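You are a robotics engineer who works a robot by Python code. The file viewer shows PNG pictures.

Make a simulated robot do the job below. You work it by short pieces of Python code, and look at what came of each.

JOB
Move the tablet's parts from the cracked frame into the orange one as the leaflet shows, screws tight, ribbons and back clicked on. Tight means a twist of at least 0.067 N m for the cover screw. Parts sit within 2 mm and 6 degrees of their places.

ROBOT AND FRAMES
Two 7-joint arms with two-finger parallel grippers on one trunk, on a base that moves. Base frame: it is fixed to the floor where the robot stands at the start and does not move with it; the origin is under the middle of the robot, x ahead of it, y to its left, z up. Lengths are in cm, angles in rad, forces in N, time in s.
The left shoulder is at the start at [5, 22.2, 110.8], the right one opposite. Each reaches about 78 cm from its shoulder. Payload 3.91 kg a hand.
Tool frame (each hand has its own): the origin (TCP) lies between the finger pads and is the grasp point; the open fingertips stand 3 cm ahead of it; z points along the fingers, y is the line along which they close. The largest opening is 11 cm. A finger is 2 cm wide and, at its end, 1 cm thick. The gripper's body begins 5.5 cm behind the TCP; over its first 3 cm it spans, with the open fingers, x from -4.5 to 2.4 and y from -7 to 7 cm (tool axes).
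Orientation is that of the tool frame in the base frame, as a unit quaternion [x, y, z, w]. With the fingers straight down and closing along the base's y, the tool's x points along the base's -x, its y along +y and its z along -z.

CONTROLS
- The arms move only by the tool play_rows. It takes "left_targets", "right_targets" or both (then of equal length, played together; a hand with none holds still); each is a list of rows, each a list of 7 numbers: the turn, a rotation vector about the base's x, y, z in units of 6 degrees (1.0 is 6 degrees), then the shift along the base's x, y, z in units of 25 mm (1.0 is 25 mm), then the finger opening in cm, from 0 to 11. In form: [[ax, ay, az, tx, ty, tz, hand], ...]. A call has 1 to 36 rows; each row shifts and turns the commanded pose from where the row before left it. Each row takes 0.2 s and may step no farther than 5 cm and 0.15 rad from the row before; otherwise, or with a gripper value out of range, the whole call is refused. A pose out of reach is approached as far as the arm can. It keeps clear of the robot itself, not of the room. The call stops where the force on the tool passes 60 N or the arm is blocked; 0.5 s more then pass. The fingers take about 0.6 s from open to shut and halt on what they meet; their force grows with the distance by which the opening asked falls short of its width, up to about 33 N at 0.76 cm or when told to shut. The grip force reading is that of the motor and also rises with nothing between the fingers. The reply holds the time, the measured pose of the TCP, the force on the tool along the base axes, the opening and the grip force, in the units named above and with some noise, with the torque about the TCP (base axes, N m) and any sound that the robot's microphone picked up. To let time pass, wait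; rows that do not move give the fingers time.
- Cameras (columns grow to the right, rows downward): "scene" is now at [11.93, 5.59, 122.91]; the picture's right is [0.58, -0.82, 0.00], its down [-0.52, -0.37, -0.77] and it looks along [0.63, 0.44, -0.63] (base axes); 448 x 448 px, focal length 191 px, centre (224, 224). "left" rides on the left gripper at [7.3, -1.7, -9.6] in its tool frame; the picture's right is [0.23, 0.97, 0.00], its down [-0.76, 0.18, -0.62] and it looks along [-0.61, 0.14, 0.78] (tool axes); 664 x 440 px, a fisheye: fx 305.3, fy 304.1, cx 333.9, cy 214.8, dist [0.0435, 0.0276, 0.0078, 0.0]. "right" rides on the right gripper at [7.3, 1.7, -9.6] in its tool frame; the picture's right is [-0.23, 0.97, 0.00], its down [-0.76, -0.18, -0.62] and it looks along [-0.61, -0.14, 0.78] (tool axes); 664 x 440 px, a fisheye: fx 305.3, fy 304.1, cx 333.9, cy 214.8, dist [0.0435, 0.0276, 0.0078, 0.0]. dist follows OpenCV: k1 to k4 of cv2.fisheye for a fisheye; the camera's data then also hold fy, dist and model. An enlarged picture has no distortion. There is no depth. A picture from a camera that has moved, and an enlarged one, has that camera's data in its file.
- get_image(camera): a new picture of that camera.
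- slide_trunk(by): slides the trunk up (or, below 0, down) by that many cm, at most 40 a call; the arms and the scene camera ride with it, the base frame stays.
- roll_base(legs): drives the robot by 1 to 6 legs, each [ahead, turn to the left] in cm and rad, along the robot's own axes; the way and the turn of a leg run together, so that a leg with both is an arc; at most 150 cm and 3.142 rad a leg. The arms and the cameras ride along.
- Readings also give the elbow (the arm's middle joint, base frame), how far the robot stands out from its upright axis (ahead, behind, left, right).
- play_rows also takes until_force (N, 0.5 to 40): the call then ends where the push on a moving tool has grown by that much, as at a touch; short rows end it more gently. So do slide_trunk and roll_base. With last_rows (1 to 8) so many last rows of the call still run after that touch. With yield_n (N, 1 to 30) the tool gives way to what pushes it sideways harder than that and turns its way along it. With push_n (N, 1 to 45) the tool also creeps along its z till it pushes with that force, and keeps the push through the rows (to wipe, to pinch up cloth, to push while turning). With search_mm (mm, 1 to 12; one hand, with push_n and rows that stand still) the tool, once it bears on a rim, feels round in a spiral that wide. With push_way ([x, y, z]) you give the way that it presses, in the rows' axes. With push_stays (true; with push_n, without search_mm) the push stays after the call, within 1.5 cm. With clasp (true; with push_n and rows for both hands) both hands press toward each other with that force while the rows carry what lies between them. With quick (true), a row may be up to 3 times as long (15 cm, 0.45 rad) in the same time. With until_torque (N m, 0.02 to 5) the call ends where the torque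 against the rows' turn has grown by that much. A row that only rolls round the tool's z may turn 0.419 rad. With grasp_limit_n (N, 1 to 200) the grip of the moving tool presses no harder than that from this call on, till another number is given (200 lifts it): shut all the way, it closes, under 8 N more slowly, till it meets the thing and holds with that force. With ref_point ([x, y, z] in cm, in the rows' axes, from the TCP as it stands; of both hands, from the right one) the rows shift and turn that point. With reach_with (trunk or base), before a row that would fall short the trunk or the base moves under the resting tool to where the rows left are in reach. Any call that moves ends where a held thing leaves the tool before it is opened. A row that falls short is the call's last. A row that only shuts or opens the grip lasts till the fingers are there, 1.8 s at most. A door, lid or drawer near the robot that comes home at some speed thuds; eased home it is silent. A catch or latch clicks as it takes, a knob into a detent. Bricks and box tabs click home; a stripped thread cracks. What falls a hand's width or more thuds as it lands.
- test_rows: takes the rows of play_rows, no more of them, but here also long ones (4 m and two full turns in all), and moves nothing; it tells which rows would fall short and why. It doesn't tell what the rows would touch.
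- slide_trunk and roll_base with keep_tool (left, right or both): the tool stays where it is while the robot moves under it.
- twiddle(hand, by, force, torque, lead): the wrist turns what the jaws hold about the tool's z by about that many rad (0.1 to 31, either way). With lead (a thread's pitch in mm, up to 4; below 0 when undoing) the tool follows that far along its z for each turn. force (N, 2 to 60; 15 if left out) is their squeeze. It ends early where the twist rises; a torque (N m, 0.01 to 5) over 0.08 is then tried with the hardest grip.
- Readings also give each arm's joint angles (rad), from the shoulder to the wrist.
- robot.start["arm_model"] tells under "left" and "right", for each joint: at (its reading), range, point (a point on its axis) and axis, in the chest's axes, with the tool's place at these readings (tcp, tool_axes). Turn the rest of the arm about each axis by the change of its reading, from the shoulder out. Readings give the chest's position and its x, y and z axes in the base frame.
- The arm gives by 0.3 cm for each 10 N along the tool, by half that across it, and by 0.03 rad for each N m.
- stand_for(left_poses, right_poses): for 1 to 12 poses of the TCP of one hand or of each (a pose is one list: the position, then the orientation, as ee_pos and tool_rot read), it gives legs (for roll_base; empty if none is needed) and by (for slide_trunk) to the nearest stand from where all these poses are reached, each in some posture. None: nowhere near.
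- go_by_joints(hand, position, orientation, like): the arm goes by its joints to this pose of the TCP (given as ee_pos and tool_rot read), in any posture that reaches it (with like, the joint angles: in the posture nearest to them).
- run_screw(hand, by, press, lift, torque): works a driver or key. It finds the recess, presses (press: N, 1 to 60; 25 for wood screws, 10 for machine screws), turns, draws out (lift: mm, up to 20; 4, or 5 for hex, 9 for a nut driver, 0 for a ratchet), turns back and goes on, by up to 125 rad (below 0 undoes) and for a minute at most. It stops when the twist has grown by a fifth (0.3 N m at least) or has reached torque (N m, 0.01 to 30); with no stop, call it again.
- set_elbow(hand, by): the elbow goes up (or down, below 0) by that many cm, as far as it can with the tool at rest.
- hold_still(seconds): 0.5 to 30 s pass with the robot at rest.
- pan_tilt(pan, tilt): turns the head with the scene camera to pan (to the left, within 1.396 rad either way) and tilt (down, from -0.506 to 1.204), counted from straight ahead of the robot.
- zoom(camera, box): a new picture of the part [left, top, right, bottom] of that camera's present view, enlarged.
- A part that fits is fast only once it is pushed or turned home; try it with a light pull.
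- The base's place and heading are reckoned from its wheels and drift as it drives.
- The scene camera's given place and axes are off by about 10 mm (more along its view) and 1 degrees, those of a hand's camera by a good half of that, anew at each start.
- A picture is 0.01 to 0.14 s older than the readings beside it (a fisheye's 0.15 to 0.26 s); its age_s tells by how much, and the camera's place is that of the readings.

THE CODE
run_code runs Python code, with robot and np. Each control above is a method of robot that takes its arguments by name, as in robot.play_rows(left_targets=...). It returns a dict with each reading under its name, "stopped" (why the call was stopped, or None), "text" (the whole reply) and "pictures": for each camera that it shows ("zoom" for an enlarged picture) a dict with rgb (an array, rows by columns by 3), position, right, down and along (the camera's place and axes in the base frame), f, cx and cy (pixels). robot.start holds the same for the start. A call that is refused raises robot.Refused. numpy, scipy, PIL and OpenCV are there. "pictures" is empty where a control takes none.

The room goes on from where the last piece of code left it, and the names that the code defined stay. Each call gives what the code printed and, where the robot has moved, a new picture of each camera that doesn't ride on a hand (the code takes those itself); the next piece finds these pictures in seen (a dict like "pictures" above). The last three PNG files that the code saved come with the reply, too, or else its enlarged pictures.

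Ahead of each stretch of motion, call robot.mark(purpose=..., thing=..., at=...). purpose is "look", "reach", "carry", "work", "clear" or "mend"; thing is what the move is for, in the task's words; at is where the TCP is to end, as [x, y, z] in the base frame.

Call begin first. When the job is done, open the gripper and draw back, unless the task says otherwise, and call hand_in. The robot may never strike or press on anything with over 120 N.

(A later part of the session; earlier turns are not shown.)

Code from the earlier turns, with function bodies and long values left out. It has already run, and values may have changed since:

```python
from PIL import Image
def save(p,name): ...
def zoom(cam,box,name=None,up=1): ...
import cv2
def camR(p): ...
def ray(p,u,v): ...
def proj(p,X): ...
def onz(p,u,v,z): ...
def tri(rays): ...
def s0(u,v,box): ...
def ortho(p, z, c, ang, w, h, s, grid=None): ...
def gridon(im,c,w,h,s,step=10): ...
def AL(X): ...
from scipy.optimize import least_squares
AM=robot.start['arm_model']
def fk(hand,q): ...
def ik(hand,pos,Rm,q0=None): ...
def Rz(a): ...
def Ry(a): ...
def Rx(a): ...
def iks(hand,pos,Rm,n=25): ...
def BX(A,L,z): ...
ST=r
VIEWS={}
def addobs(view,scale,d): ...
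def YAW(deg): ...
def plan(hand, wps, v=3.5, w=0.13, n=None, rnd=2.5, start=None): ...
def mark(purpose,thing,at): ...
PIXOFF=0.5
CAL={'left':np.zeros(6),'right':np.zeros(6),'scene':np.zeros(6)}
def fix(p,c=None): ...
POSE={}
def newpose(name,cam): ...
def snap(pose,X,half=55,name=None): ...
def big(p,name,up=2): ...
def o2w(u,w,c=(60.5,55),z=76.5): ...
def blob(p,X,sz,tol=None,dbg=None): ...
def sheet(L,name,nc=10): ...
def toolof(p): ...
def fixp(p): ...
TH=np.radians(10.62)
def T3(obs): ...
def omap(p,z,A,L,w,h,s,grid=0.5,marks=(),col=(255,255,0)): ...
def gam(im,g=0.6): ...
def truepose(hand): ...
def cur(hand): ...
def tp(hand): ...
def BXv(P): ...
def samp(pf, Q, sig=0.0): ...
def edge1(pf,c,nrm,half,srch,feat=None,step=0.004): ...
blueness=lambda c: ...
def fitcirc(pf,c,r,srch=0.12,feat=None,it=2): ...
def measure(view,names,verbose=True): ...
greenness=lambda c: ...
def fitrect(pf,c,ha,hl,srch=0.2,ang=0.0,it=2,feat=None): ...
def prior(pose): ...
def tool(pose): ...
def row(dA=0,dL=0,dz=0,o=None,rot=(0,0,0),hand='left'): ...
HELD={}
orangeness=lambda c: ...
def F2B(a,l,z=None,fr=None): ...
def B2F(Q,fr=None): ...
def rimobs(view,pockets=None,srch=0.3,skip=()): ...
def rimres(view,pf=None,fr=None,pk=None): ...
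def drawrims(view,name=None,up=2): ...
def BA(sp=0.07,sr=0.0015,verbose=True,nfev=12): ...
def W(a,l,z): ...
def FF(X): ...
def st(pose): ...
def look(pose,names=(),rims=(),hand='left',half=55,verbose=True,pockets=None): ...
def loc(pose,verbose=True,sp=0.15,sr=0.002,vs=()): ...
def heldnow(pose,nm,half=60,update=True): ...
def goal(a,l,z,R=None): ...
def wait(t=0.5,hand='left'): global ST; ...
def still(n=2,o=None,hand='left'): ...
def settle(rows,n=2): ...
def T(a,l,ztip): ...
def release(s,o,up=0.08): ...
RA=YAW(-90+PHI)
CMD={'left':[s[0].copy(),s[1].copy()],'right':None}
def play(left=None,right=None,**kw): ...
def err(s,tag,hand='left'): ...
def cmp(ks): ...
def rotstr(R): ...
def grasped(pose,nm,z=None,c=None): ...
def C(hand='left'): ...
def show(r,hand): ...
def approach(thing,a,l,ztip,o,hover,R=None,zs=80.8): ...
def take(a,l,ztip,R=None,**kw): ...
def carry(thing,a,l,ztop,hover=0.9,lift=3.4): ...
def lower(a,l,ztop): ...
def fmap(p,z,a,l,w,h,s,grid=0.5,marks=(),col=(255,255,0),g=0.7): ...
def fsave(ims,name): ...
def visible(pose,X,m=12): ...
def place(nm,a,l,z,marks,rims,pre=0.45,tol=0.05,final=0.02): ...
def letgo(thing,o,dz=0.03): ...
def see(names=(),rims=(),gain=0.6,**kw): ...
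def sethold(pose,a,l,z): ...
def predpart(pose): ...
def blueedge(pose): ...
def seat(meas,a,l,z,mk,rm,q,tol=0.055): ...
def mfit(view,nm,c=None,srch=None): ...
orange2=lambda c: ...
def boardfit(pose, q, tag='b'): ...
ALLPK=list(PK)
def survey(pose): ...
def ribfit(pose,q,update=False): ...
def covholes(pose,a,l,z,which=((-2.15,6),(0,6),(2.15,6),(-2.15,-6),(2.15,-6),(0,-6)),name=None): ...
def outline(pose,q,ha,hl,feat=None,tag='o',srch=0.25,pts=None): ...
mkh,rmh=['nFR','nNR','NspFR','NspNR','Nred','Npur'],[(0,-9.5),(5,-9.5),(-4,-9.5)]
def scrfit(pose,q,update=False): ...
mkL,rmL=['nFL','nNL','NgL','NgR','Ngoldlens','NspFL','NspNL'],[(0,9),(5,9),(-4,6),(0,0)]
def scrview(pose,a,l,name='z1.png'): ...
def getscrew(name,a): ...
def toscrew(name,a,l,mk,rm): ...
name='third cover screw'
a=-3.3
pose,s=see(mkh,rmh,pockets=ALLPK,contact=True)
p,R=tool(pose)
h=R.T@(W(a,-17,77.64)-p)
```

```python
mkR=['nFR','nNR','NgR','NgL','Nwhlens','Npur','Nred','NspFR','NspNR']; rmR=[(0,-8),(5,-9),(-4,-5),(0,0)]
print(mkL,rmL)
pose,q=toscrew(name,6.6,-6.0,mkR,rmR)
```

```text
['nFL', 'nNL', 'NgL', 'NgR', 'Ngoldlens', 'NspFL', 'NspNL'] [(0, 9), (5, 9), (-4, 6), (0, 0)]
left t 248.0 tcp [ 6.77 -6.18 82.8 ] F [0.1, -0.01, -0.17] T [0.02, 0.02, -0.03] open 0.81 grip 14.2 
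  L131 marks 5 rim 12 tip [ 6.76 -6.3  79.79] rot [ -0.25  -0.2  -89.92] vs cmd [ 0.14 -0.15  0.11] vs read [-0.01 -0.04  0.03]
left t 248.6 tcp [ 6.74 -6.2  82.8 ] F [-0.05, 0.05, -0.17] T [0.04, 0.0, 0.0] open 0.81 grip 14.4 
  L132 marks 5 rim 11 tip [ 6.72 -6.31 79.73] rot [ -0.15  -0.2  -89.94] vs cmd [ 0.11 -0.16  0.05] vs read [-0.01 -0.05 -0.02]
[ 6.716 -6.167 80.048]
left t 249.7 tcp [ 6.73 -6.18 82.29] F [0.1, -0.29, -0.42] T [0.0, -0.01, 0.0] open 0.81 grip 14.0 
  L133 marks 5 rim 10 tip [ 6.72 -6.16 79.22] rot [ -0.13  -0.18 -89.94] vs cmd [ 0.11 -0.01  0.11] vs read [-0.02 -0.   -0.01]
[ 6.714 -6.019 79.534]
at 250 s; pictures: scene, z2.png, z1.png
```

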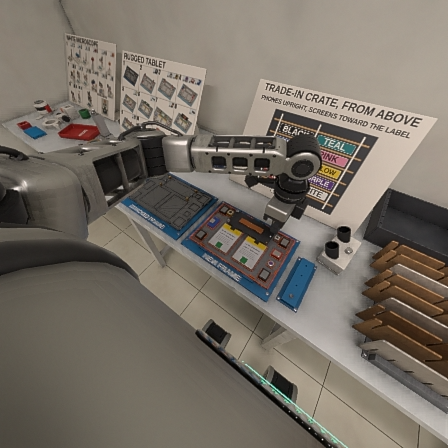

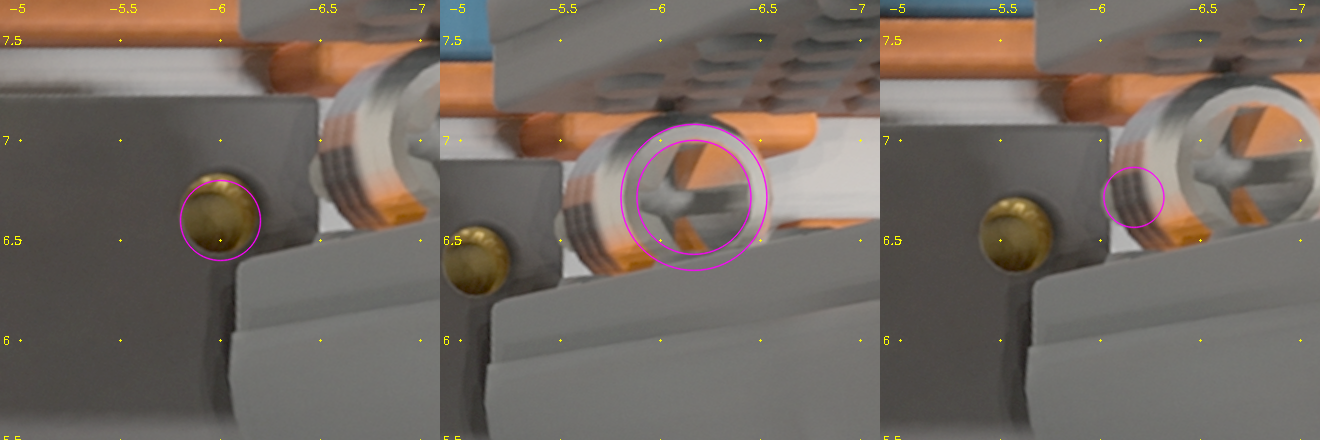

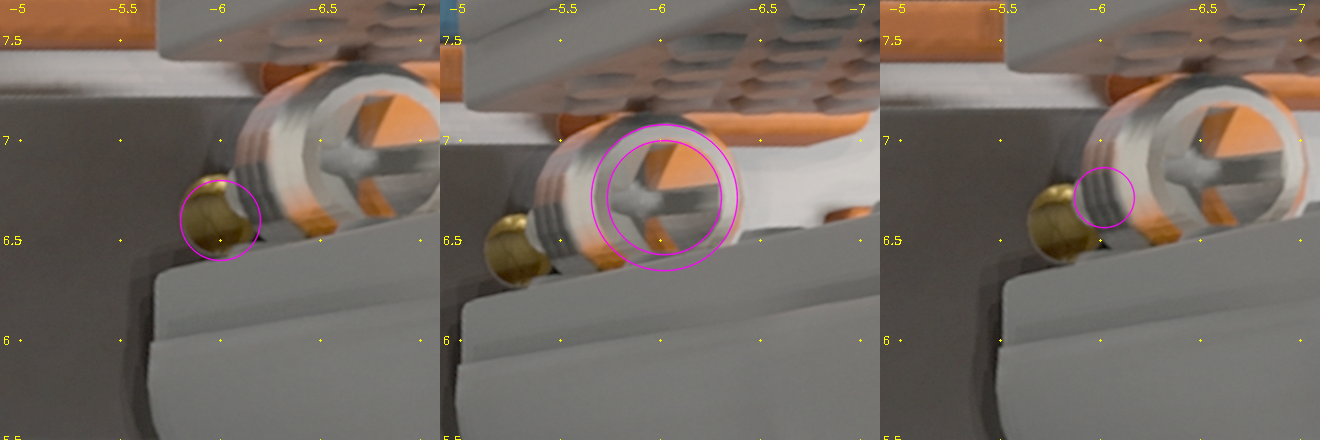

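```python
lower(6.61,-6.0,79.31)
pose,s=see(mkR,rmR,pockets=ALLPK); q=scrview(pose,6.62,-6); print(q.round(3))
```

```text
left t 250.4 tcp [ 6.68 -6.16 82.13] F [-0.48, 0.14, 0.02] T [0.01, 0.03, 0.01] open 0.81 grip 14.3 
  L134 marks 5 rim 11 tip [ 6.65 -6.07 78.99] rot [  0.26   0.02 -89.98] vs cmd [ 0.04  0.06 -0.01] vs read [-0.07  0.07 -0.13]
[ 6.645 -5.931 79.302]
at 250 s; pictures: scene, z1.png
```

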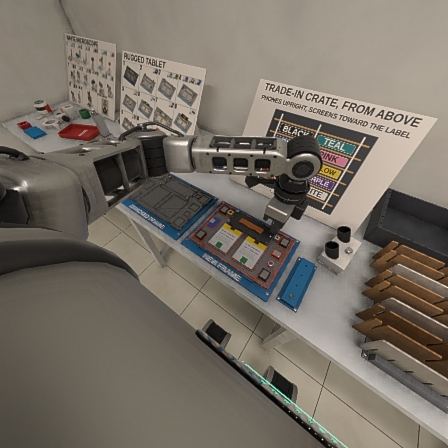

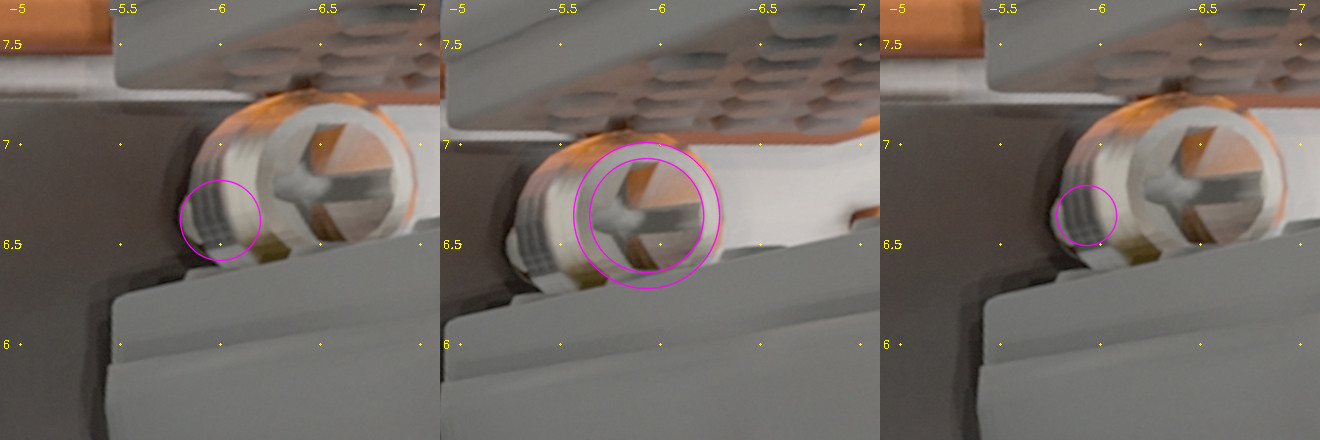

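```python
lower(6.61,-6.0,78.74)
pose,s=see(mkR,rmR,pockets=ALLPK,contact=True); q=scrview(pose,6.62,-6); print(q.round(3))
```

```text
left t 251.3 tcp [ 6.59 -6.14 81.64] F [1.06, 2.36, 2.96] T [0.04, 0.03, 0.01] open 0.81 grip 13.8 
  L135 marks 5 rim 10 tip [ 6.59 -6.15 78.52] rot [  0.41  -0.05 -89.87] vs cmd [-0.02 -0.03  0.1 ] vs read [-0.08 -0.08 -0.04]
[ 6.587 -6.011 78.836]
at 251 s; pictures: scene, z1.png
```

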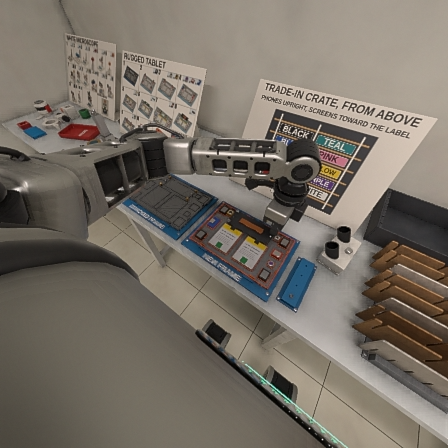

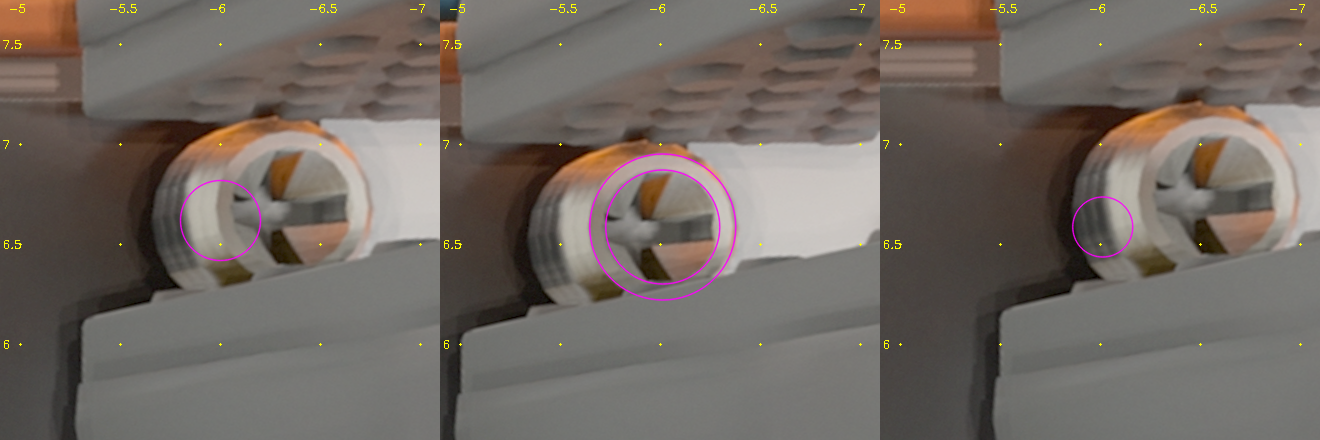

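```python
letgo('third cover screw',1.6,dz=0.08)
name='fourth cover screw'; a=-6.3
approach(name,a,-17,77.38,1.7,78.4,zs=80.6)
pose,s=see(mkh,rmh,pockets=ALLPK)
snap(pose,W(a,-17,77.6),55,pose+'h')
fsave([fmap(pose+'h',77.64,a,-17,3,3,150,marks=[(a,-17,0.285),(a,-17,0.365)],g=0.6)],'z1.png')
newpose('Sx','scene'); big(snap('Sx',W(4.4,0,78.5),37),'z2.png',1.5)
```

```text
left t 252.7 tcp [ 6.56 -6.22 81.55] F [-0.6, 0.0, 0.4] T [-0.01, -0.04, 0.0] open 1.64 grip 0.1 
left t 254.8 tcp [ -6.41 -17.    81.24] F [0.05, -0.27, -0.88] T [-0.02, 0.03, 0.01] open 1.64 grip 0.0 
  L136 marks 5 rim 28 tip [ -6.45 -17.01  78.24] rot [  0.08   0.14 -89.93] vs cmd [-0.15 -0.01 -0.16] vs read [-0.07 -0.06 -0.07]
left t 255.4 tcp [ -6.4  -16.99  81.27] F [0.51, -0.09, 0.32] T [-0.02, 0.04, 0.02] open 1.64 grip 0.0 
  L137 marks 5 rim 28 tip [ -6.46 -17.01  78.22] rot [  0.03   0.13 -89.98] vs cmd [-0.15 -0.01 -0.18] vs read [-0.09 -0.08 -0.11]
at 255 s; pictures: scene, z1.png, z2.png
```

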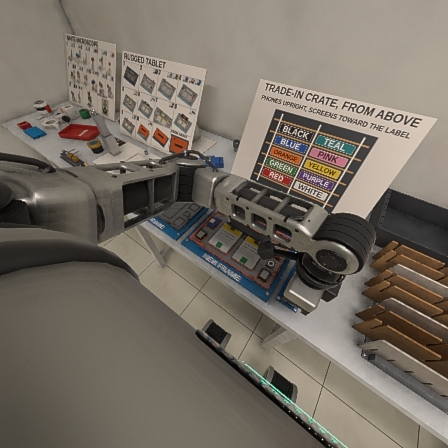

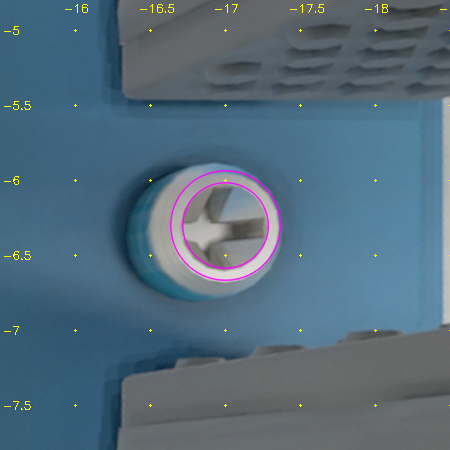

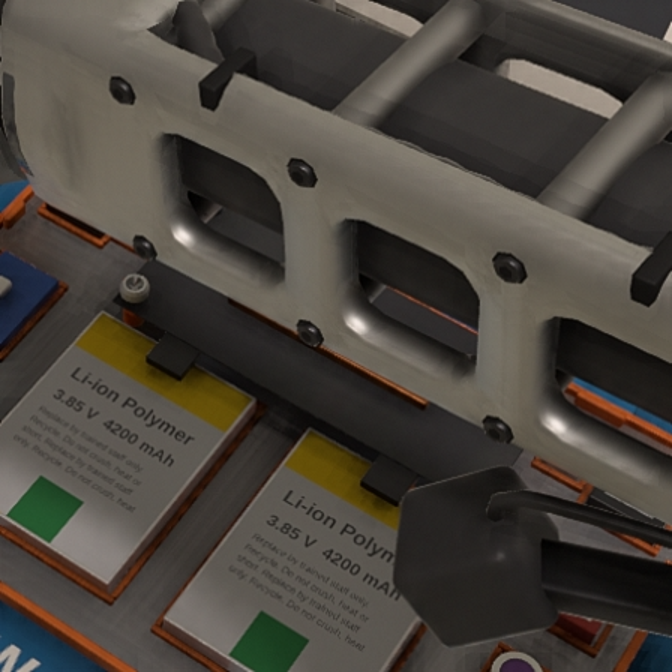

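```python
take(a,-17,77.38)
pose,s=see(mkh,rmh,pockets=ALLPK,contact=True)
p,R=tool(pose); h=R.T@(W(a,-17,77.64)-p); print('held',h.round(3)); HELD.clear(); HELD['p']=np.array([h[0],-0.005,h[2]]); HELD['yaw']=90.0
big(snap(pose,W(a,-17,77.6),55),'z3.png',0.8)
if 0.7<ST['left_opening']<0.95:
    pose,q=toscrew(name,2.3,-6.0,mkR,rmR)
```

```text
left t 256.4 tcp [ -6.14 -17.03  80.28] F [-0.4, 0.3, 0.5] T [0.0, 0.03, 0.0] open 1.64 grip 0.1 
left t 257.3 tcp [ -6.14 -17.02  80.27] F [0.1, -0.25, 0.4] T [0.02, 0.01, -0.02] open 0.78 grip 24.8 
  L138 marks 5 rim 26 tip [ -6.33 -17.01  77.32] rot [ -0.08   0.22 -89.96] vs cmd [-0.02 -0.01 -0.06] vs read [-0.16  0.01 -0.08]
held [0.011 0.033 2.683]
left t 259.6 tcp [ 2.62 -5.98 82.78] F [0.58, -0.09, -0.32] T [0.04, 0.01, 0.01] open 0.77 grip 24.1 
  L139 marks 4 rim 13 tip [ 2.44 -5.92 79.79] rot [ -0.12   0.27 -90.04] vs cmd [0.15 0.1  0.1 ] vs read [-0.07 -0.    0.03]
[ 2.434 -5.908 80.104]
left t 260.7 tcp [ 2.4  -5.98 82.26] F [0.08, -0.02, -0.18] T [0.0, 0.02, -0.02] open 0.77 grip 24.2 
  L140 marks 4 rim 13 tip [ 2.34 -6.01 79.22] rot [ -0.04   0.21 -90.02] vs cmd [0.05 0.   0.12] vs read [-0.07 -0.02 -0.03]
[ 2.339 -6.    79.54 ]
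at 261 s; pictures: scene, z3.png, z2.png, z1.png
```

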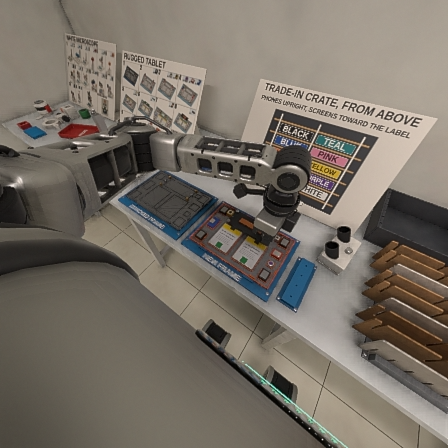

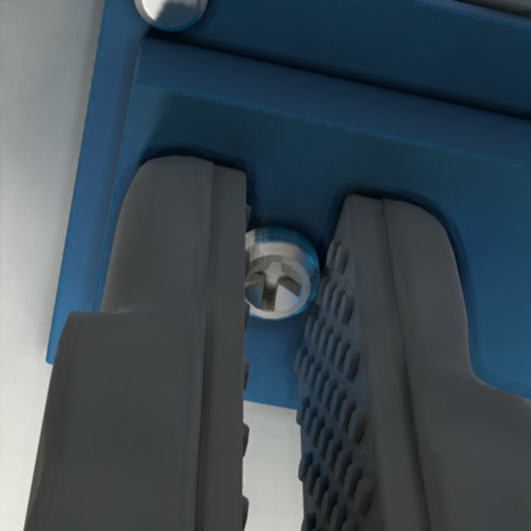

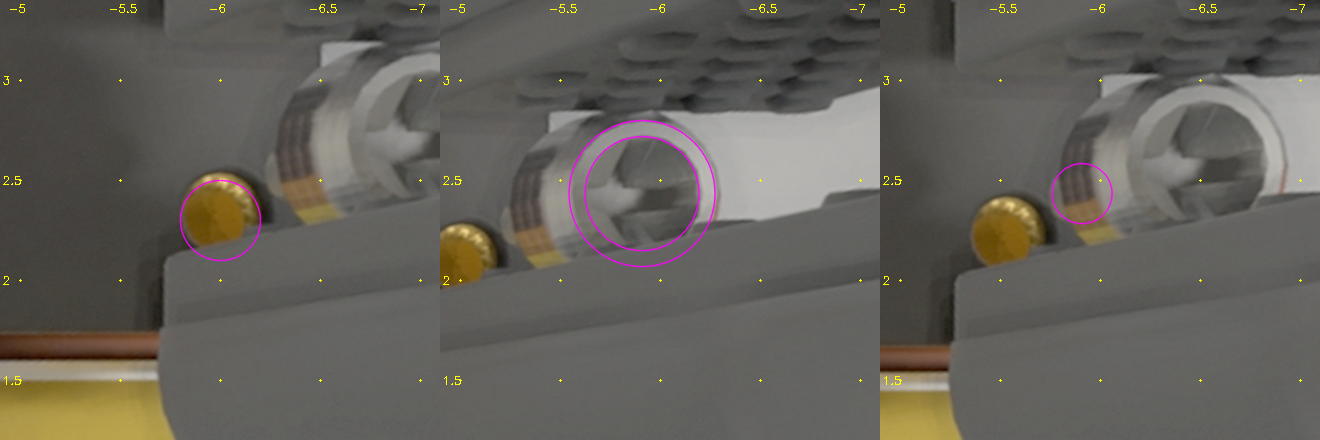

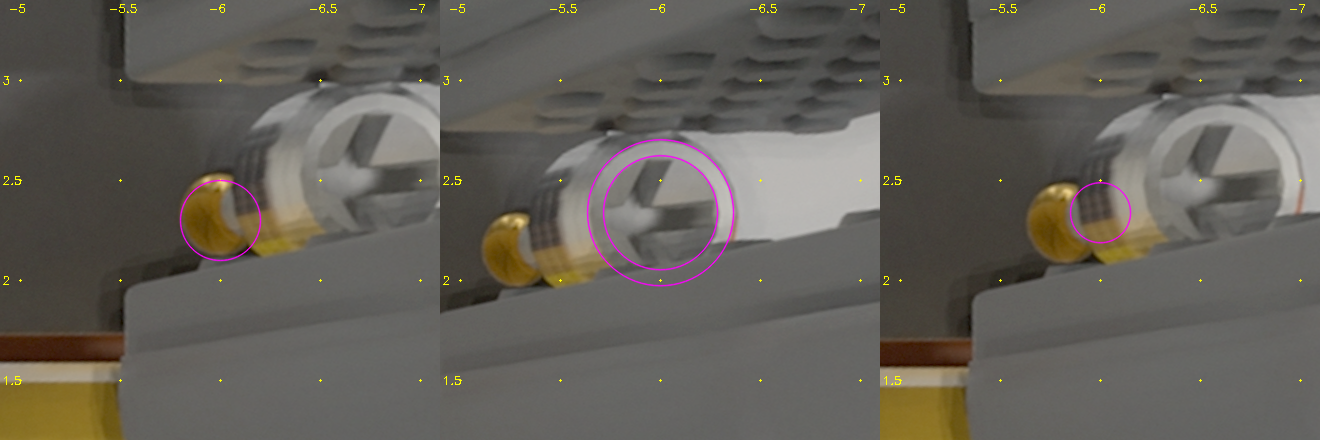

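```python
lower(2.32,-6.0,78.74)
pose,s=see(mkR,rmR,pockets=ALLPK,contact=True); q=scrview(pose,2.32,-6); print(q.round(3))
```

```text
left t 262.0 tcp [ 2.41 -5.95 81.48] F [0.9, 1.83, 2.48] T [0.07, -0.05, 0.04] open 0.77 grip 24.1 
  L141 marks 4 rim 12 tip [ 2.29 -6.02 78.52] rot [  0.1   -0.1  -89.68] vs cmd [-0.04 -0.01  0.09] vs read [-0.08 -0.04 -0.06]
[ 2.281 -6.005 78.833]
at 262 s; pictures: scene, z1.png
```

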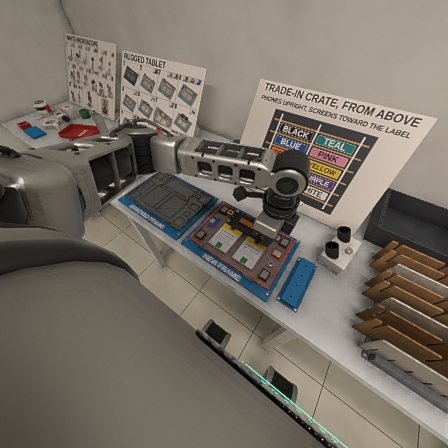

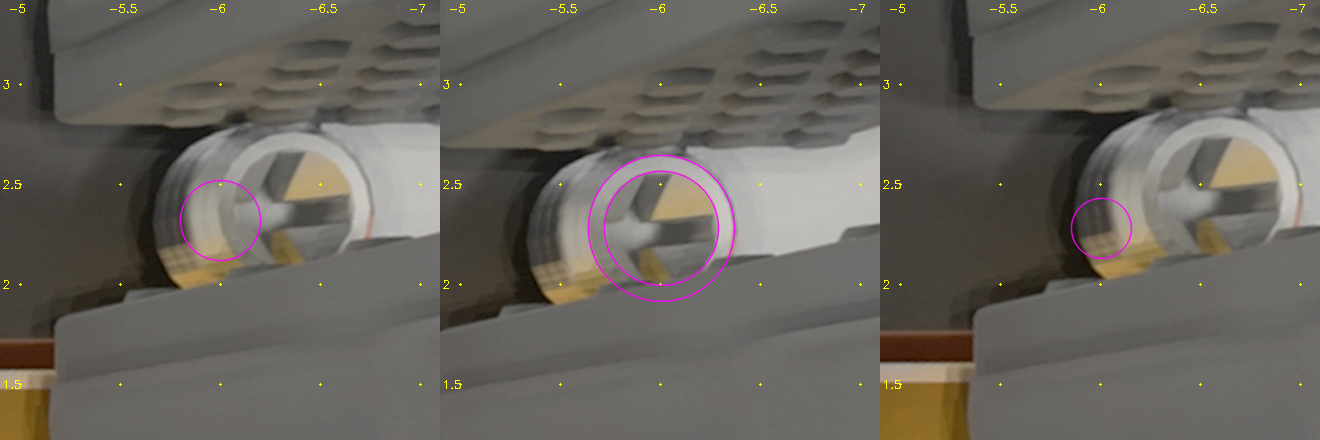

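```python
letgo('fourth cover screw',1.6,dz=0.08)
r=robot.get_image(camera='right'); p=r['pictures']['right']; big(p,'z1.png',1.6)
print({k:(np.round(v,3) if k!='rgb' else v.shape) for k,v in p.items() if k!='model'})
print(ST['text'])
```

```text
left t 262.8 tcp [ 2.26 -6.09 81.58] F [-0.1, 0.0, 1.2] T [0.0, -0.02, 0.0] open 1.61 grip 0.2 
{'position': array([ 80.16, -22.36, 110.53]), 'right': array([ 0.999, -0.038,  0.001]), 'down': array([-0.03 , -0.782,  0.623]), 'along': array([-0.023, -0.623, -0.782]), 'f': np.float64(305.3), 'cx': np.float64(333.9), 'cy': np.float64(214.8), 'fy': np.float64(304.1), 'dist': array([0.044, 0.028, 0.008, 0.   ]), 'age_s': np.float64(0.201), 'rgb': (440, 664, 3)}
clock: 262.8
left_ee_pos: [68.39, 21.17, 81.58]
left_tool_rot: [0.636, 0.771, 0.002, -0.001]
left_wrist_force: [-0.1, 0.0, 1.2]
left_torque: [0.0, -0.02, 0.0]
left_opening: 1.61
left_grasp_force: 0.2
left_joint angles: [1.141, 0.595, -1.419, 1.918, 1.204, -1.602, -0.295]
left_elbow: [53.55, 45.69, 100.41]
right_ee_pos: [79.99, -29.72, 100.88]
right_tool_rot: [0.637, 0.771, 0.0, 0.001]
right_wrist_force: [-1.0, 0.0, 0.8]
right_torque: [-0.02, 0.0, 0.02]
right_opening: 5.98
right_grasp_force: 0.0
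right_joint angles: [1.775, 1.368, -1.503, 1.752, -1.48, 1.824, -1.155]
right_elbow: [56.18, -43.65, 112.7]
left joints allow a turn about the tool's z of: [2.793, -3.491]
trunk travel left (down, up): [-34.9, 13.3]
robot x, y, heading: [32.77, 3.47, 0.212]
stands out: [44.8, 29.3, 43.4, 56.8]
chest position: [33.09, 3.48, 110.77]
chest axes: [[0.9786, 0.2057, 0.0], [-0.2057, 0.9786, 0.0], [0.0, 0.0, 1.0]]
head pan, tilt: [0.62, 0.92]
at 263 s; pictures: scene, z1.png
```

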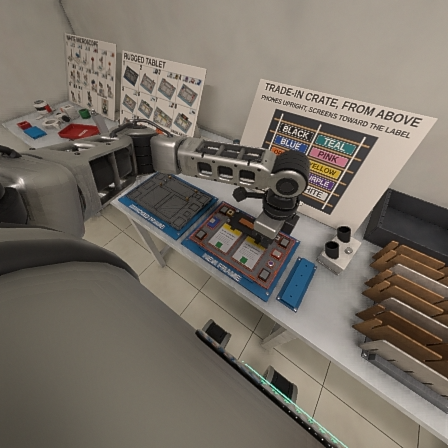

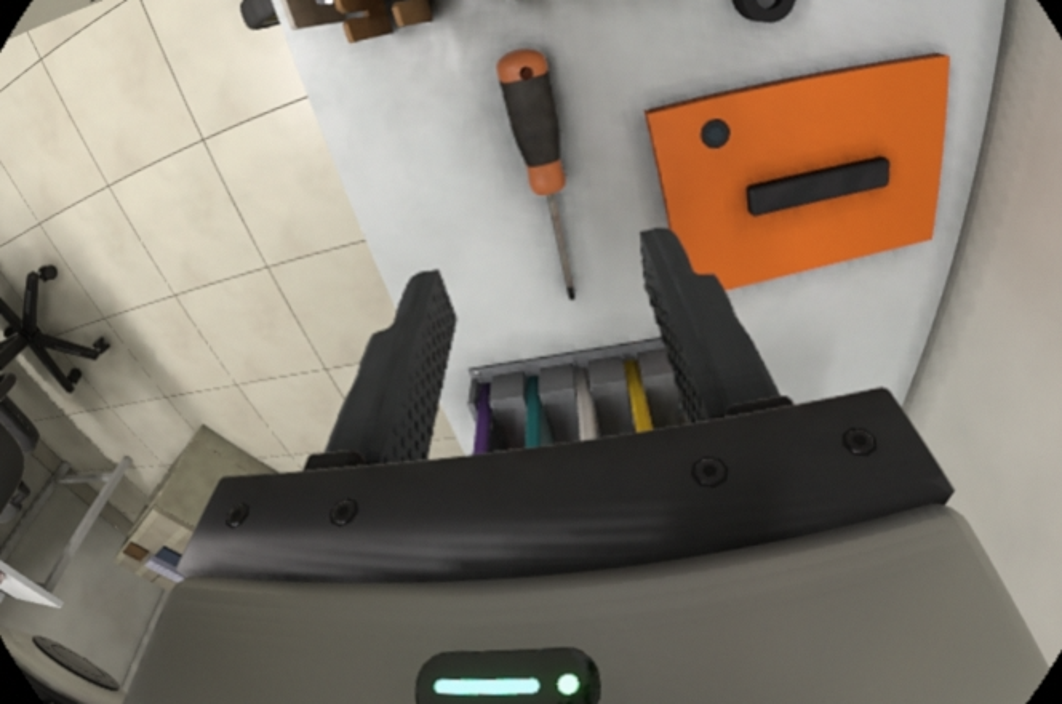

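```python
newpose('R3','right')
pd=snap('R3',BX(74,-47,77.2),100,'R3d')
def bmap(p,z,A,L,w,h,s,grid=1,g=0.8,marks=()):
    if isinstance(p,str): p=VIEWS[p]
    im=gam(ortho(fixp(p),z,BX(A,L,z),TH,w,h,s),g).copy(); H,W_=im.shape[:2]; col=(255,255,0)
    if grid:
        for x in np.arange(np.ceil((A-h/2)/grid)*grid,A+h/2,grid):
            v=int(round(H/2-(x-A)*s)); cv2.putText(im,'%g'%round(x,2),(2,v+4),0,0.38,(0,0,255),1)
            for y in np.arange(np.ceil((L-w/2)/grid)*grid,L+w/2,grid): cv2.circle(im,(int(round(W_/2-(y-L)*s)),v),1,col,-1)
        for y in np.arange(np.ceil((L-w/2)/grid)*grid,L+w/2,grid): cv2.putText(im,'%g'%round(y,2),(int(round(W_/2-(y-L)*s))-12,12),0,0.38,(0,0,255),1)
    for m in marks: cv2.circle(im,(int(round(16*(W_/2-(m[1]-L)*s))),int(round(16*(H/2-(m[0]-A)*s)))),int(round(16*m[2]*s)),(255,0,255),1,cv2.LINE_AA,4)
    return im
fsave([bmap('R3d',77.3,74,-47,28,10,45)],'z1.png')
big(pd,'z2.png',1)
```

```text
at 263 s; pictures: z1.png, z2.png
```

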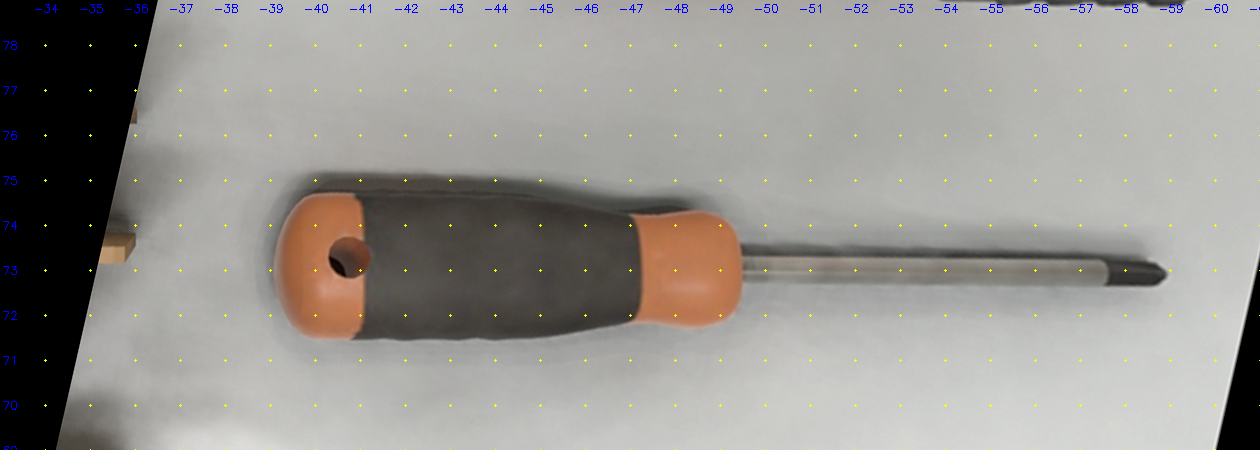

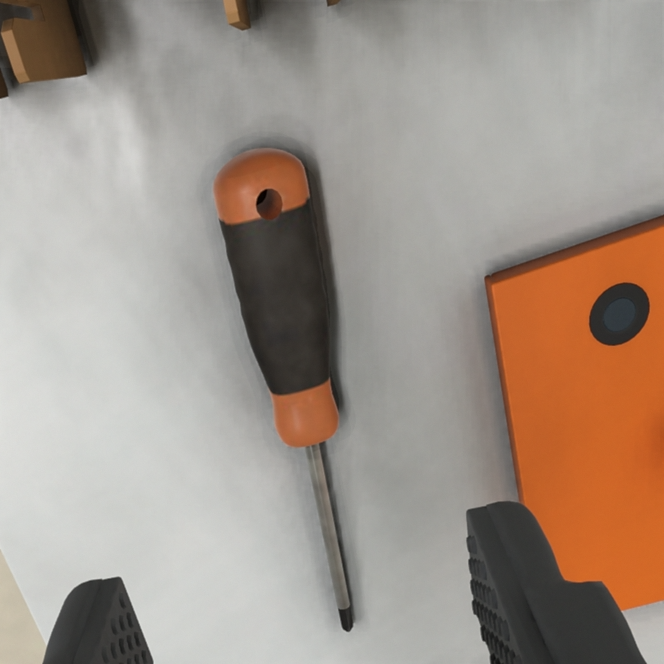

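```python
print(np.round(AM['left']['range'],2).tolist()); print(np.round(AM['right']['range'],2).tolist())
def chest():
    return np.array(ST['chest position']),np.array(ST['chest axes']).T
def toch(p,R,dz=0):
    c,A=chest(); return A.T@(p-c-np.array([0,0,dz])),A.T@R
def ikb(hand,p,R,dz=0,q0=None):
    pc,Rc=toch(p,R,dz); q,e=ik(hand,pc,Rc,np.array(ST[hand+'_joint angles']) if q0 is None else q0)
    c,A=chest(); pts=[AL(c+[0,0,dz]+A@x) for x in fk(hand,q)[2]]
    return q,e,pts
RH=Rz(TH)@Rx(np.pi/2)@Rz(-TH)@YAW(-90)
print(AL(RH[:,0]).round(2),AL(RH[:,1]).round(2),AL(RH[:,2]).round(2))
for nm,h,p,R in [('pick','right',BX(73.05,-47.2,79.3),YAW(-90)),('hand','right',BX(66,-3,96),RH),('hand2','right',BX(66,3,96),RH),('Lhand','left',BX(66,-1,101.4),YAW(-90)),('Lhand2','left',BX(66,5,101.4),YAW(-90)),('scrFL','left',W(6.6,6,96.6),RA),('scrNL','left',W(2.3,6,96.6),RA),('scrFR','left',W(6.6,-6,96.6),RA),('scrNR','left',W(2.3,-6,96.6),RA)]:
    for dz in (0,10):
        q,e,pts=ikb(h,p,R,dz); print(nm,dz,q.round(2),round(e,2),'elbow',pts[3].round(0),'wrist',pts[5].round(0))
```

```text
[[-1.15, 2.97], [-0.4, 2.57], [-2.57, 2.57], [0.03, 2.51], [-2.86, 2.86], [-2.01, 2.01], [-3.0, 3.0]]
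[[-1.15, 2.97], [-0.4, 2.57], [-2.57, 2.57], [0.03, 2.51], [-2.86, 2.86], [-2.01, 2.01], [-3.0, 3.0]]
[-0.  0.  1.] [1. 0. 0.] [ 0.  1. -0.]
pick 0 [ 1.38  1.37 -1.76  1.64 -1.64  1.2  -1.26] 0.0 elbow [ 47. -53. 109.] wrist [ 73. -47.  98.]
pick 10 [ 1.14  1.21 -1.78  1.43 -1.65  0.95 -1.29] 0.0 elbow [ 50. -52. 115.] wrist [ 73. -47.  98.]
hand 0 [ 0.58  0.89 -1.    2.16 -0.77  0.49 -1.39] 0.0 elbow [ 51. -47.  95.] wrist [ 66. -22.  96.]
hand 10 [ 0.35  0.77 -0.95  1.91 -0.73  0.65 -1.72] 0.0 elbow [ 48. -44. 100.] wrist [ 66. -22.  96.]
hand2 0 [ 0.68  0.71 -1.12  2.11 -1.04  0.38 -1.15] 0.0 elbow [ 55. -42.  93.] wrist [ 66. -16.  96.]
hand2 10 [ 0.39  0.6  -1.01  1.87 -0.93  0.56 -1.57] 0.0 elbow [ 50. -40.  98.] wrist [ 66. -16.  96.]
Lhand 0 [ 1.54  0.26 -1.21  1.94  1.68 -1.91  0.1 ] 0.0 elbow [ 67.  26. 111.] wrist [ 66.  -1. 120.]
Lhand 10 [ 1.31  0.3  -1.33  2.    1.41 -1.82  0.06] 0.0 elbow [ 66.  27. 114.] wrist [ 66.  -1. 120.]
Lhand2 0 [ 1.53  0.47 -1.18  2.07  1.72 -1.91  0.03] 0.0 elbow [ 65.  32. 110.] wrist [ 66.   5. 120.]
Lhand2 10 [ 1.3   0.51 -1.31  2.13  1.44 -1.8  -0.02] 0.0 elbow [ 63.  33. 114.] wrist [ 66.   5. 120.]
scrFL 0 [ 1.39  0.87 -1.18  1.87  1.53 -1.85 -0.62] 0.0 elbow [ 58.  42. 108.] wrist [ 75.  20. 116.]
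scrFL 10 [ 1.23  0.89 -1.3   1.87  1.36 -1.63 -0.65] 0.0 elbow [ 56.  42. 114.] wrist [ 75.  20. 116.]
scrNL 0 [ 1.37  0.96 -1.16  2.05  1.58 -1.84 -0.52] 0.0 elbow [ 56.  43. 108.] wrist [ 71.  20. 116.]
scrNL 10 [ 1.2   0.98 -1.31  2.05  1.37 -1.62 -0.55] 0.0 elbow [ 54.  44. 115.] wrist [ 71.  20. 116.]
scrFR 0 [ 1.43  0.52 -1.23  1.79  1.5  -1.86 -0.36] 0.0 elbow [ 64.  33. 108.] wrist [ 75.   8. 116.]
scrFR 10 [ 1.25  0.55 -1.35  1.79  1.32 -1.68 -0.39] 0.0 elbow [ 63.  34. 113.] wrist [ 75.   8. 116.]
scrNR 0 [ 1.41  0.57 -1.22  1.97  1.55 -1.86 -0.22] 0.0 elbow [ 63.  35. 107.] wrist [ 71.   8. 116.]
scrNR 10 [ 1.23  0.6  -1.35  1.97  1.32 -1.7  -0.27] 0.0 elbow [ 62.  35. 112.] wrist [ 71.   8. 116.]
at 263 s; pictures: none, as the robot has not moved
```

```python
p,R,_=cur('right'); CMD['right']=[p,R]
RP=YAW(-90.5)
gl=BX(70,8,101.3); gr=BX(73.05,-47.2,83.6)
mark('reach','screwdriver',BX(73.05,-47.2,79.4))
c=C()
rl=plan('left',[(c[0]+[0,0,4],None,None),(gl,YAW(-90),5.5)],start=c,v=3.0)
rr=plan('right',[(BX(73.05,-47.2,89),RP,5.2),(gr,RP,5.2)],start=C('right'),n=len(rl))
print(len(rl),robot.test_rows(left_targets=rl,right_targets=rr)['text'])
play(settle(rl),settle(rr))
newpose('R4','right'); big(VIEWS['R4'],'z2.png',1.5)
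snap('R4',BX(73,-47,77.2),130,'R4d')
fsave([bmap('R4d',77.3,73.5,-49,24,8,50)],'z1.png')
print(AL(tool('R4')[0]),rotstr(tool('R4')[1]))
```

```text
9 every row is in reach
left t 265.1 tcp [  1.04  -6.54 101.36] F [0.28, -0.13, -0.18] T [0.0, 0.02, 0.0] open 5.51 grip 0.1 
right t 265.1 tcp [  4.01 -61.38  83.53] F [0.36, -0.19, -0.65] T [0.0, 0.02, 0.01] open 5.19 grip 0.1 
[ 72.963 -47.247  83.467] [ -0.1    0.13 -90.5 ]
at 265 s; pictures: scene, z2.png, z1.png
```

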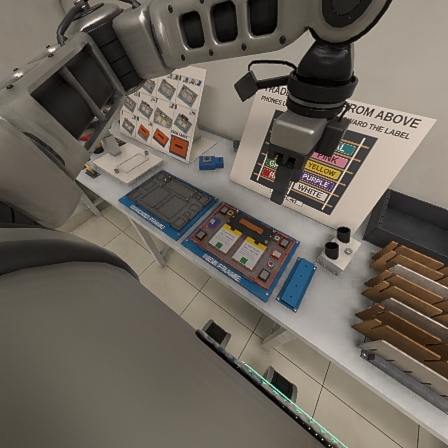

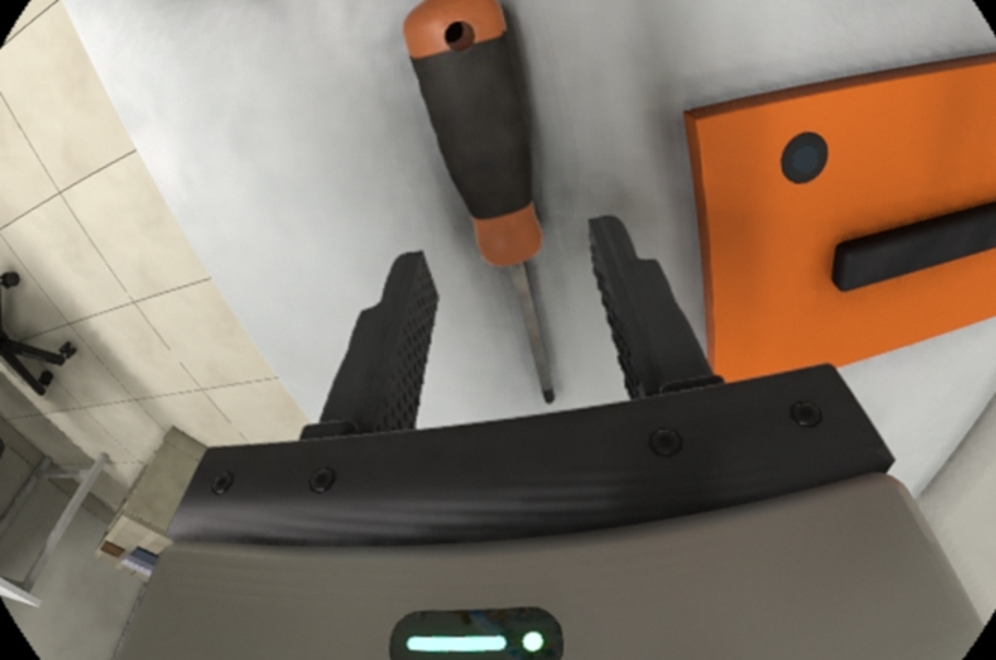

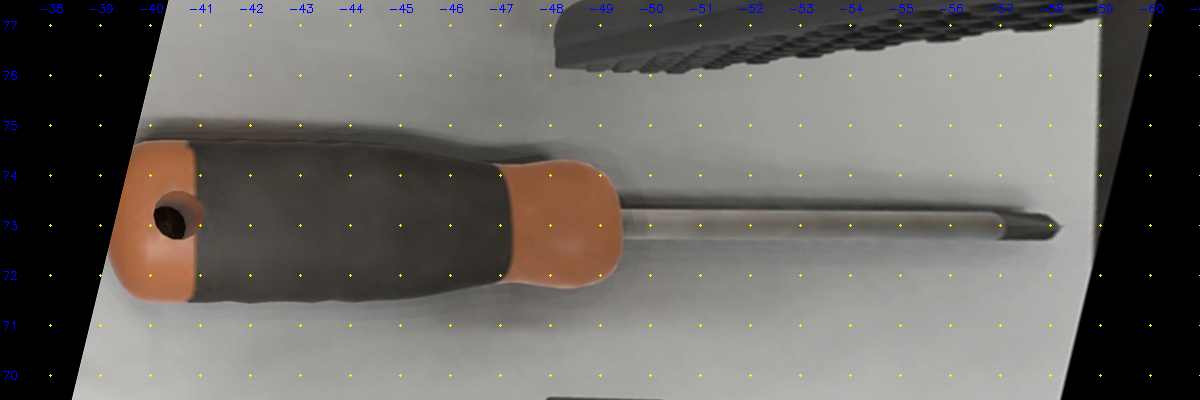

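```python
newpose('Lw','left')
def toolcam(p):
    # camera data expressed in the tool frame
    q=fix(p); t,R=toolof(POSE[p['pose']]['full']); o=dict(q)
    o['position']=R.T@(q['position']-t)
    for k in('right','down','along'): o[k]=R.T@q[k]
    return o
def toolmap(p,x,y0,z0,w,h,s):
    q=toolcam(p); W_,H=int(w*s),int(h*s)
    uu,vv=np.meshgrid((np.arange(W_)-W_/2)/s,(np.arange(H)-H/2)/s)
    X=np.zeros((H,W_,3)); X[...,0]=x; X[...,1]=y0+uu; X[...,2]=z0-vv
    m=proj(q,X).astype(np.float32)
    im=gam(cv2.remap(np.asarray(p['rgb']).astype(np.uint8),m[...,0]-PIXOFF,m[...,1]-PIXOFF,cv2.INTER_CUBIC),0.55).copy()
    for y in np.arange(np.ceil(y0-w/2),y0+w/2):
        cv2.putText(im,'%g'%y,(int(W_/2+(y-y0)*s)-6,12),0,0.4,(0,0,255),1)
        for z in np.arange(np.ceil(z0-h/2),z0+h/2): cv2.circle(im,(int(round(W_/2+(y-y0)*s)),int(round(H/2-(z-z0)*s))),1,(255,255,0),-1)
    for z in np.arange(np.ceil(z0-h/2),z0+h/2): cv2.putText(im,'%g'%z,(2,int(H/2-(z-z0)*s)+4),0,0.4,(0,0,255),1)
    return im
a1=toolmap(VIEWS['Lw'],2.4,0,-6.5,16,4,80); a2=toolmap(VIEWS['R4'],2.4,0,-6.5,16,4,80)
save(np.vstack([a1,a2]),'z1.png')
a1=toolmap(VIEWS['Lw'],1.0,0,0,12,9,55); a2=toolmap(VIEWS['R4'],1.0,0,0,12,9,55)
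save(np.hstack([a1,a2]),'z2.png')
big(VIEWS['Lw'],'z3.png',1.5)
```

```text
Traceback (most recent call last):
  File "code115", line 20, in <module>
    save(np.vstack([a1,a2]),'z1.png')
    ~~~~^^^^^^^^^^^^^^^^^^^^^^^^^^^^^
  File "code1", line 8, in save
    Image.fromarray(np.asarray(p['rgb']).astype(np.uint8)).save(name)
                               ~^^^^^^^
IndexError: only integers, slices (`:`), ellipsis (`...`), numpy.newaxis (`None`) and integer or boolean arrays are valid indices
at 265 s; pictures: none, as the robot has not moved
```

```python
def isave(im,name): Image.fromarray(np.asarray(im).astype(np.uint8)).save(name)
a1=toolmap(VIEWS['Lw'],2.4,0,-6.5,16,4,80); a2=toolmap(VIEWS['R4'],2.4,0,-6.5,16,4,80)
isave(np.vstack([a1,a2]),'z1.png')
a1=toolmap(VIEWS['Lw'],1.0,0,0,12,9,55); a2=toolmap(VIEWS['R4'],1.0,0,0,12,9,55)
isave(np.hstack([a1,a2]),'z2.png')
big(VIEWS['Lw'],'z3.png',1.5)
```

```text
at 265 s; pictures: z1.png, z2.png, z3.png
```

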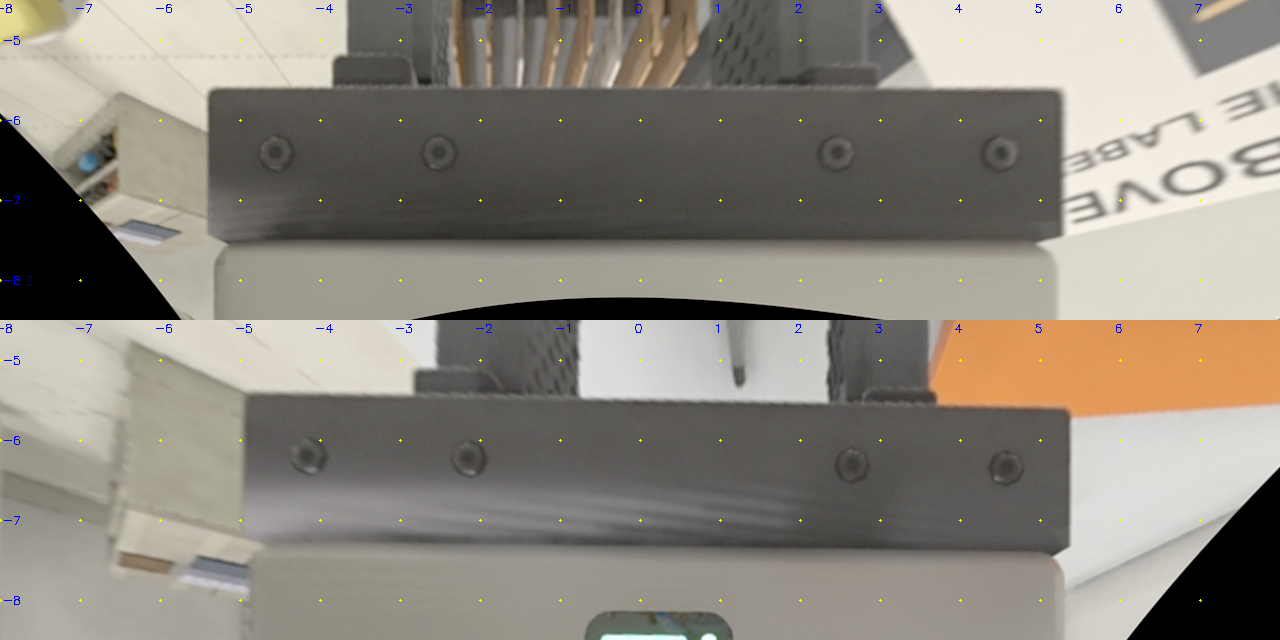

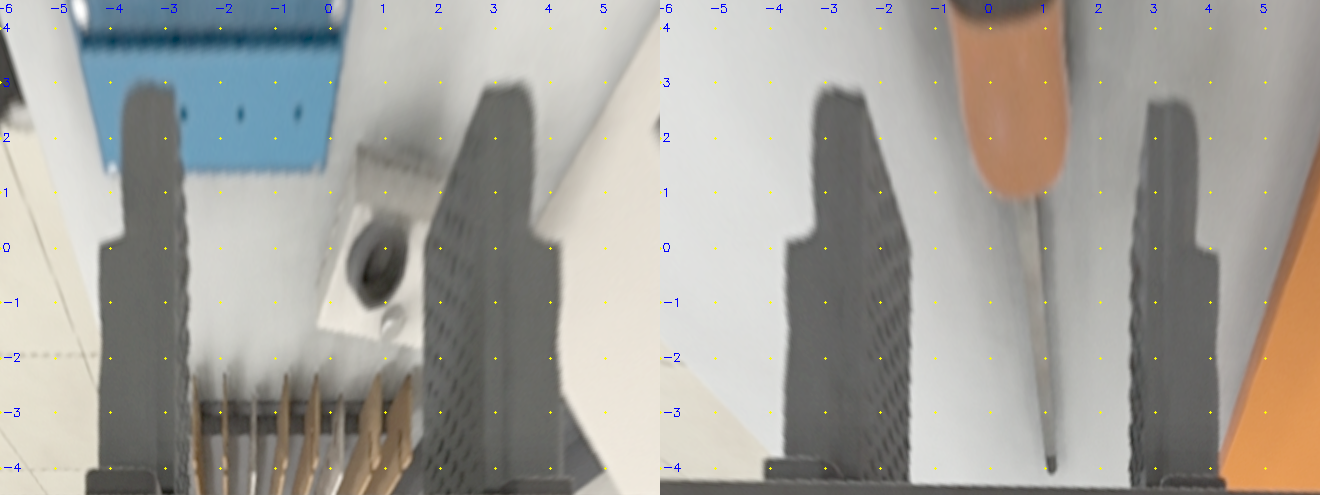

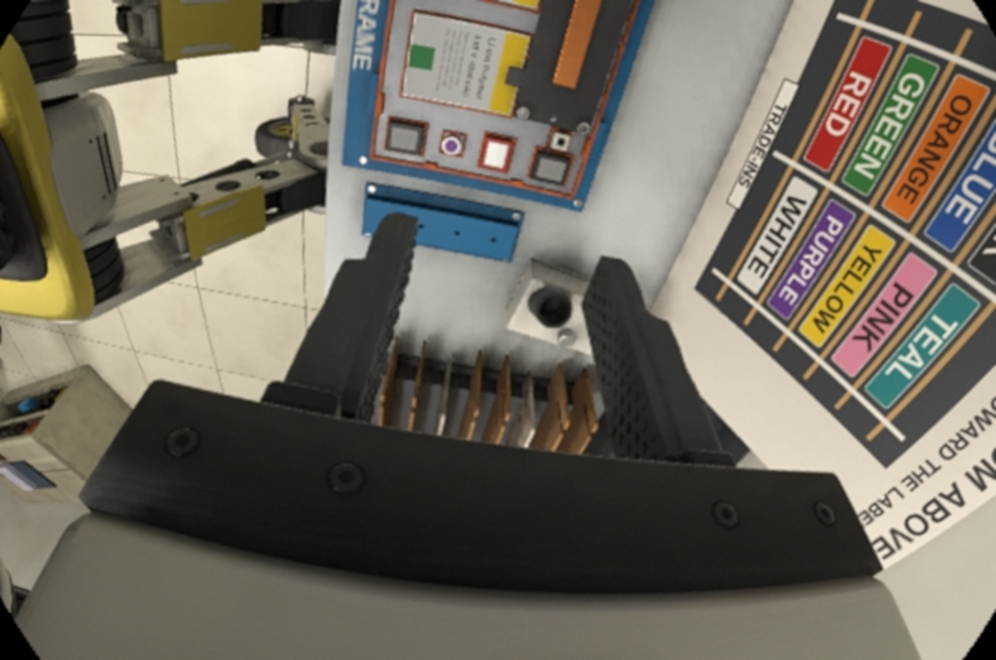

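```python
q0=toolcam(VIEWS['R4'])
obs=[]
for (u,v),(y,z) in zip([(308,136),(469,139),(852,145),(1006,147),(245,73),(1071,89)],[(-4.56,-6.41),(-2.51,-6.41),(2.46,-6.41),(4.5,-6.42),(-5.4,-5.6),(5.28,-5.61)]):
    obs.append((proj(q0,np.array([2.4,(u-640)/80,-6.5-(v-160)/80])),np.array([2.4,y,z])))
for (u,v),(y,z) in zip([(126,242),(558,250),(180,90),(512,100)],[(-4.02,0.12),(4.0,0.12),(-3.09,3.0),(3.06,2.98)]):
    obs.append((proj(q0,np.array([1.0,(u-330)/55,-(v-247.5)/55])),np.array([1.0,y,z])))
def f(c):
    CAL['right']=c; q=toolcam(VIEWS['R4'])
    return np.r_[np.concatenate([proj(q,X)-uv for uv,X in obs]),c[:3]/0.5,c[3:]/0.01]
s=least_squares(f,np.zeros(6)); f(s.x); print(s.x.round(4),s.fun.round(2))
a1=bmap('R3d',77.3,73.5,-49,24,7,50); a2=bmap('R4d',77.3,73.5,-49,24,7,50)
isave(np.vstack([a1,a2]),'z1.png')
a1=bmap('R3',76.2,93,-52,26,34,22,grid=2); a2=bmap('R4',76.2,93,-52,26,34,22,grid=2)
isave(np.hstack([a1,a2]),'z2.png')
```

```text
[-0.309  0.073 -0.289  0.003  0.001 -0.012] [-0.34  0.74 -0.31  0.42  0.31 -0.14  1.2   0.06 -0.99  0.44 -2.49 -0.38  2.32 -0.83  0.4  -0.08  1.13 -0.41 -0.85 -0.06 -0.62  0.15 -0.58  0.28  0.12 -1.24]
at 265 s; pictures: z1.png, z2.png
```

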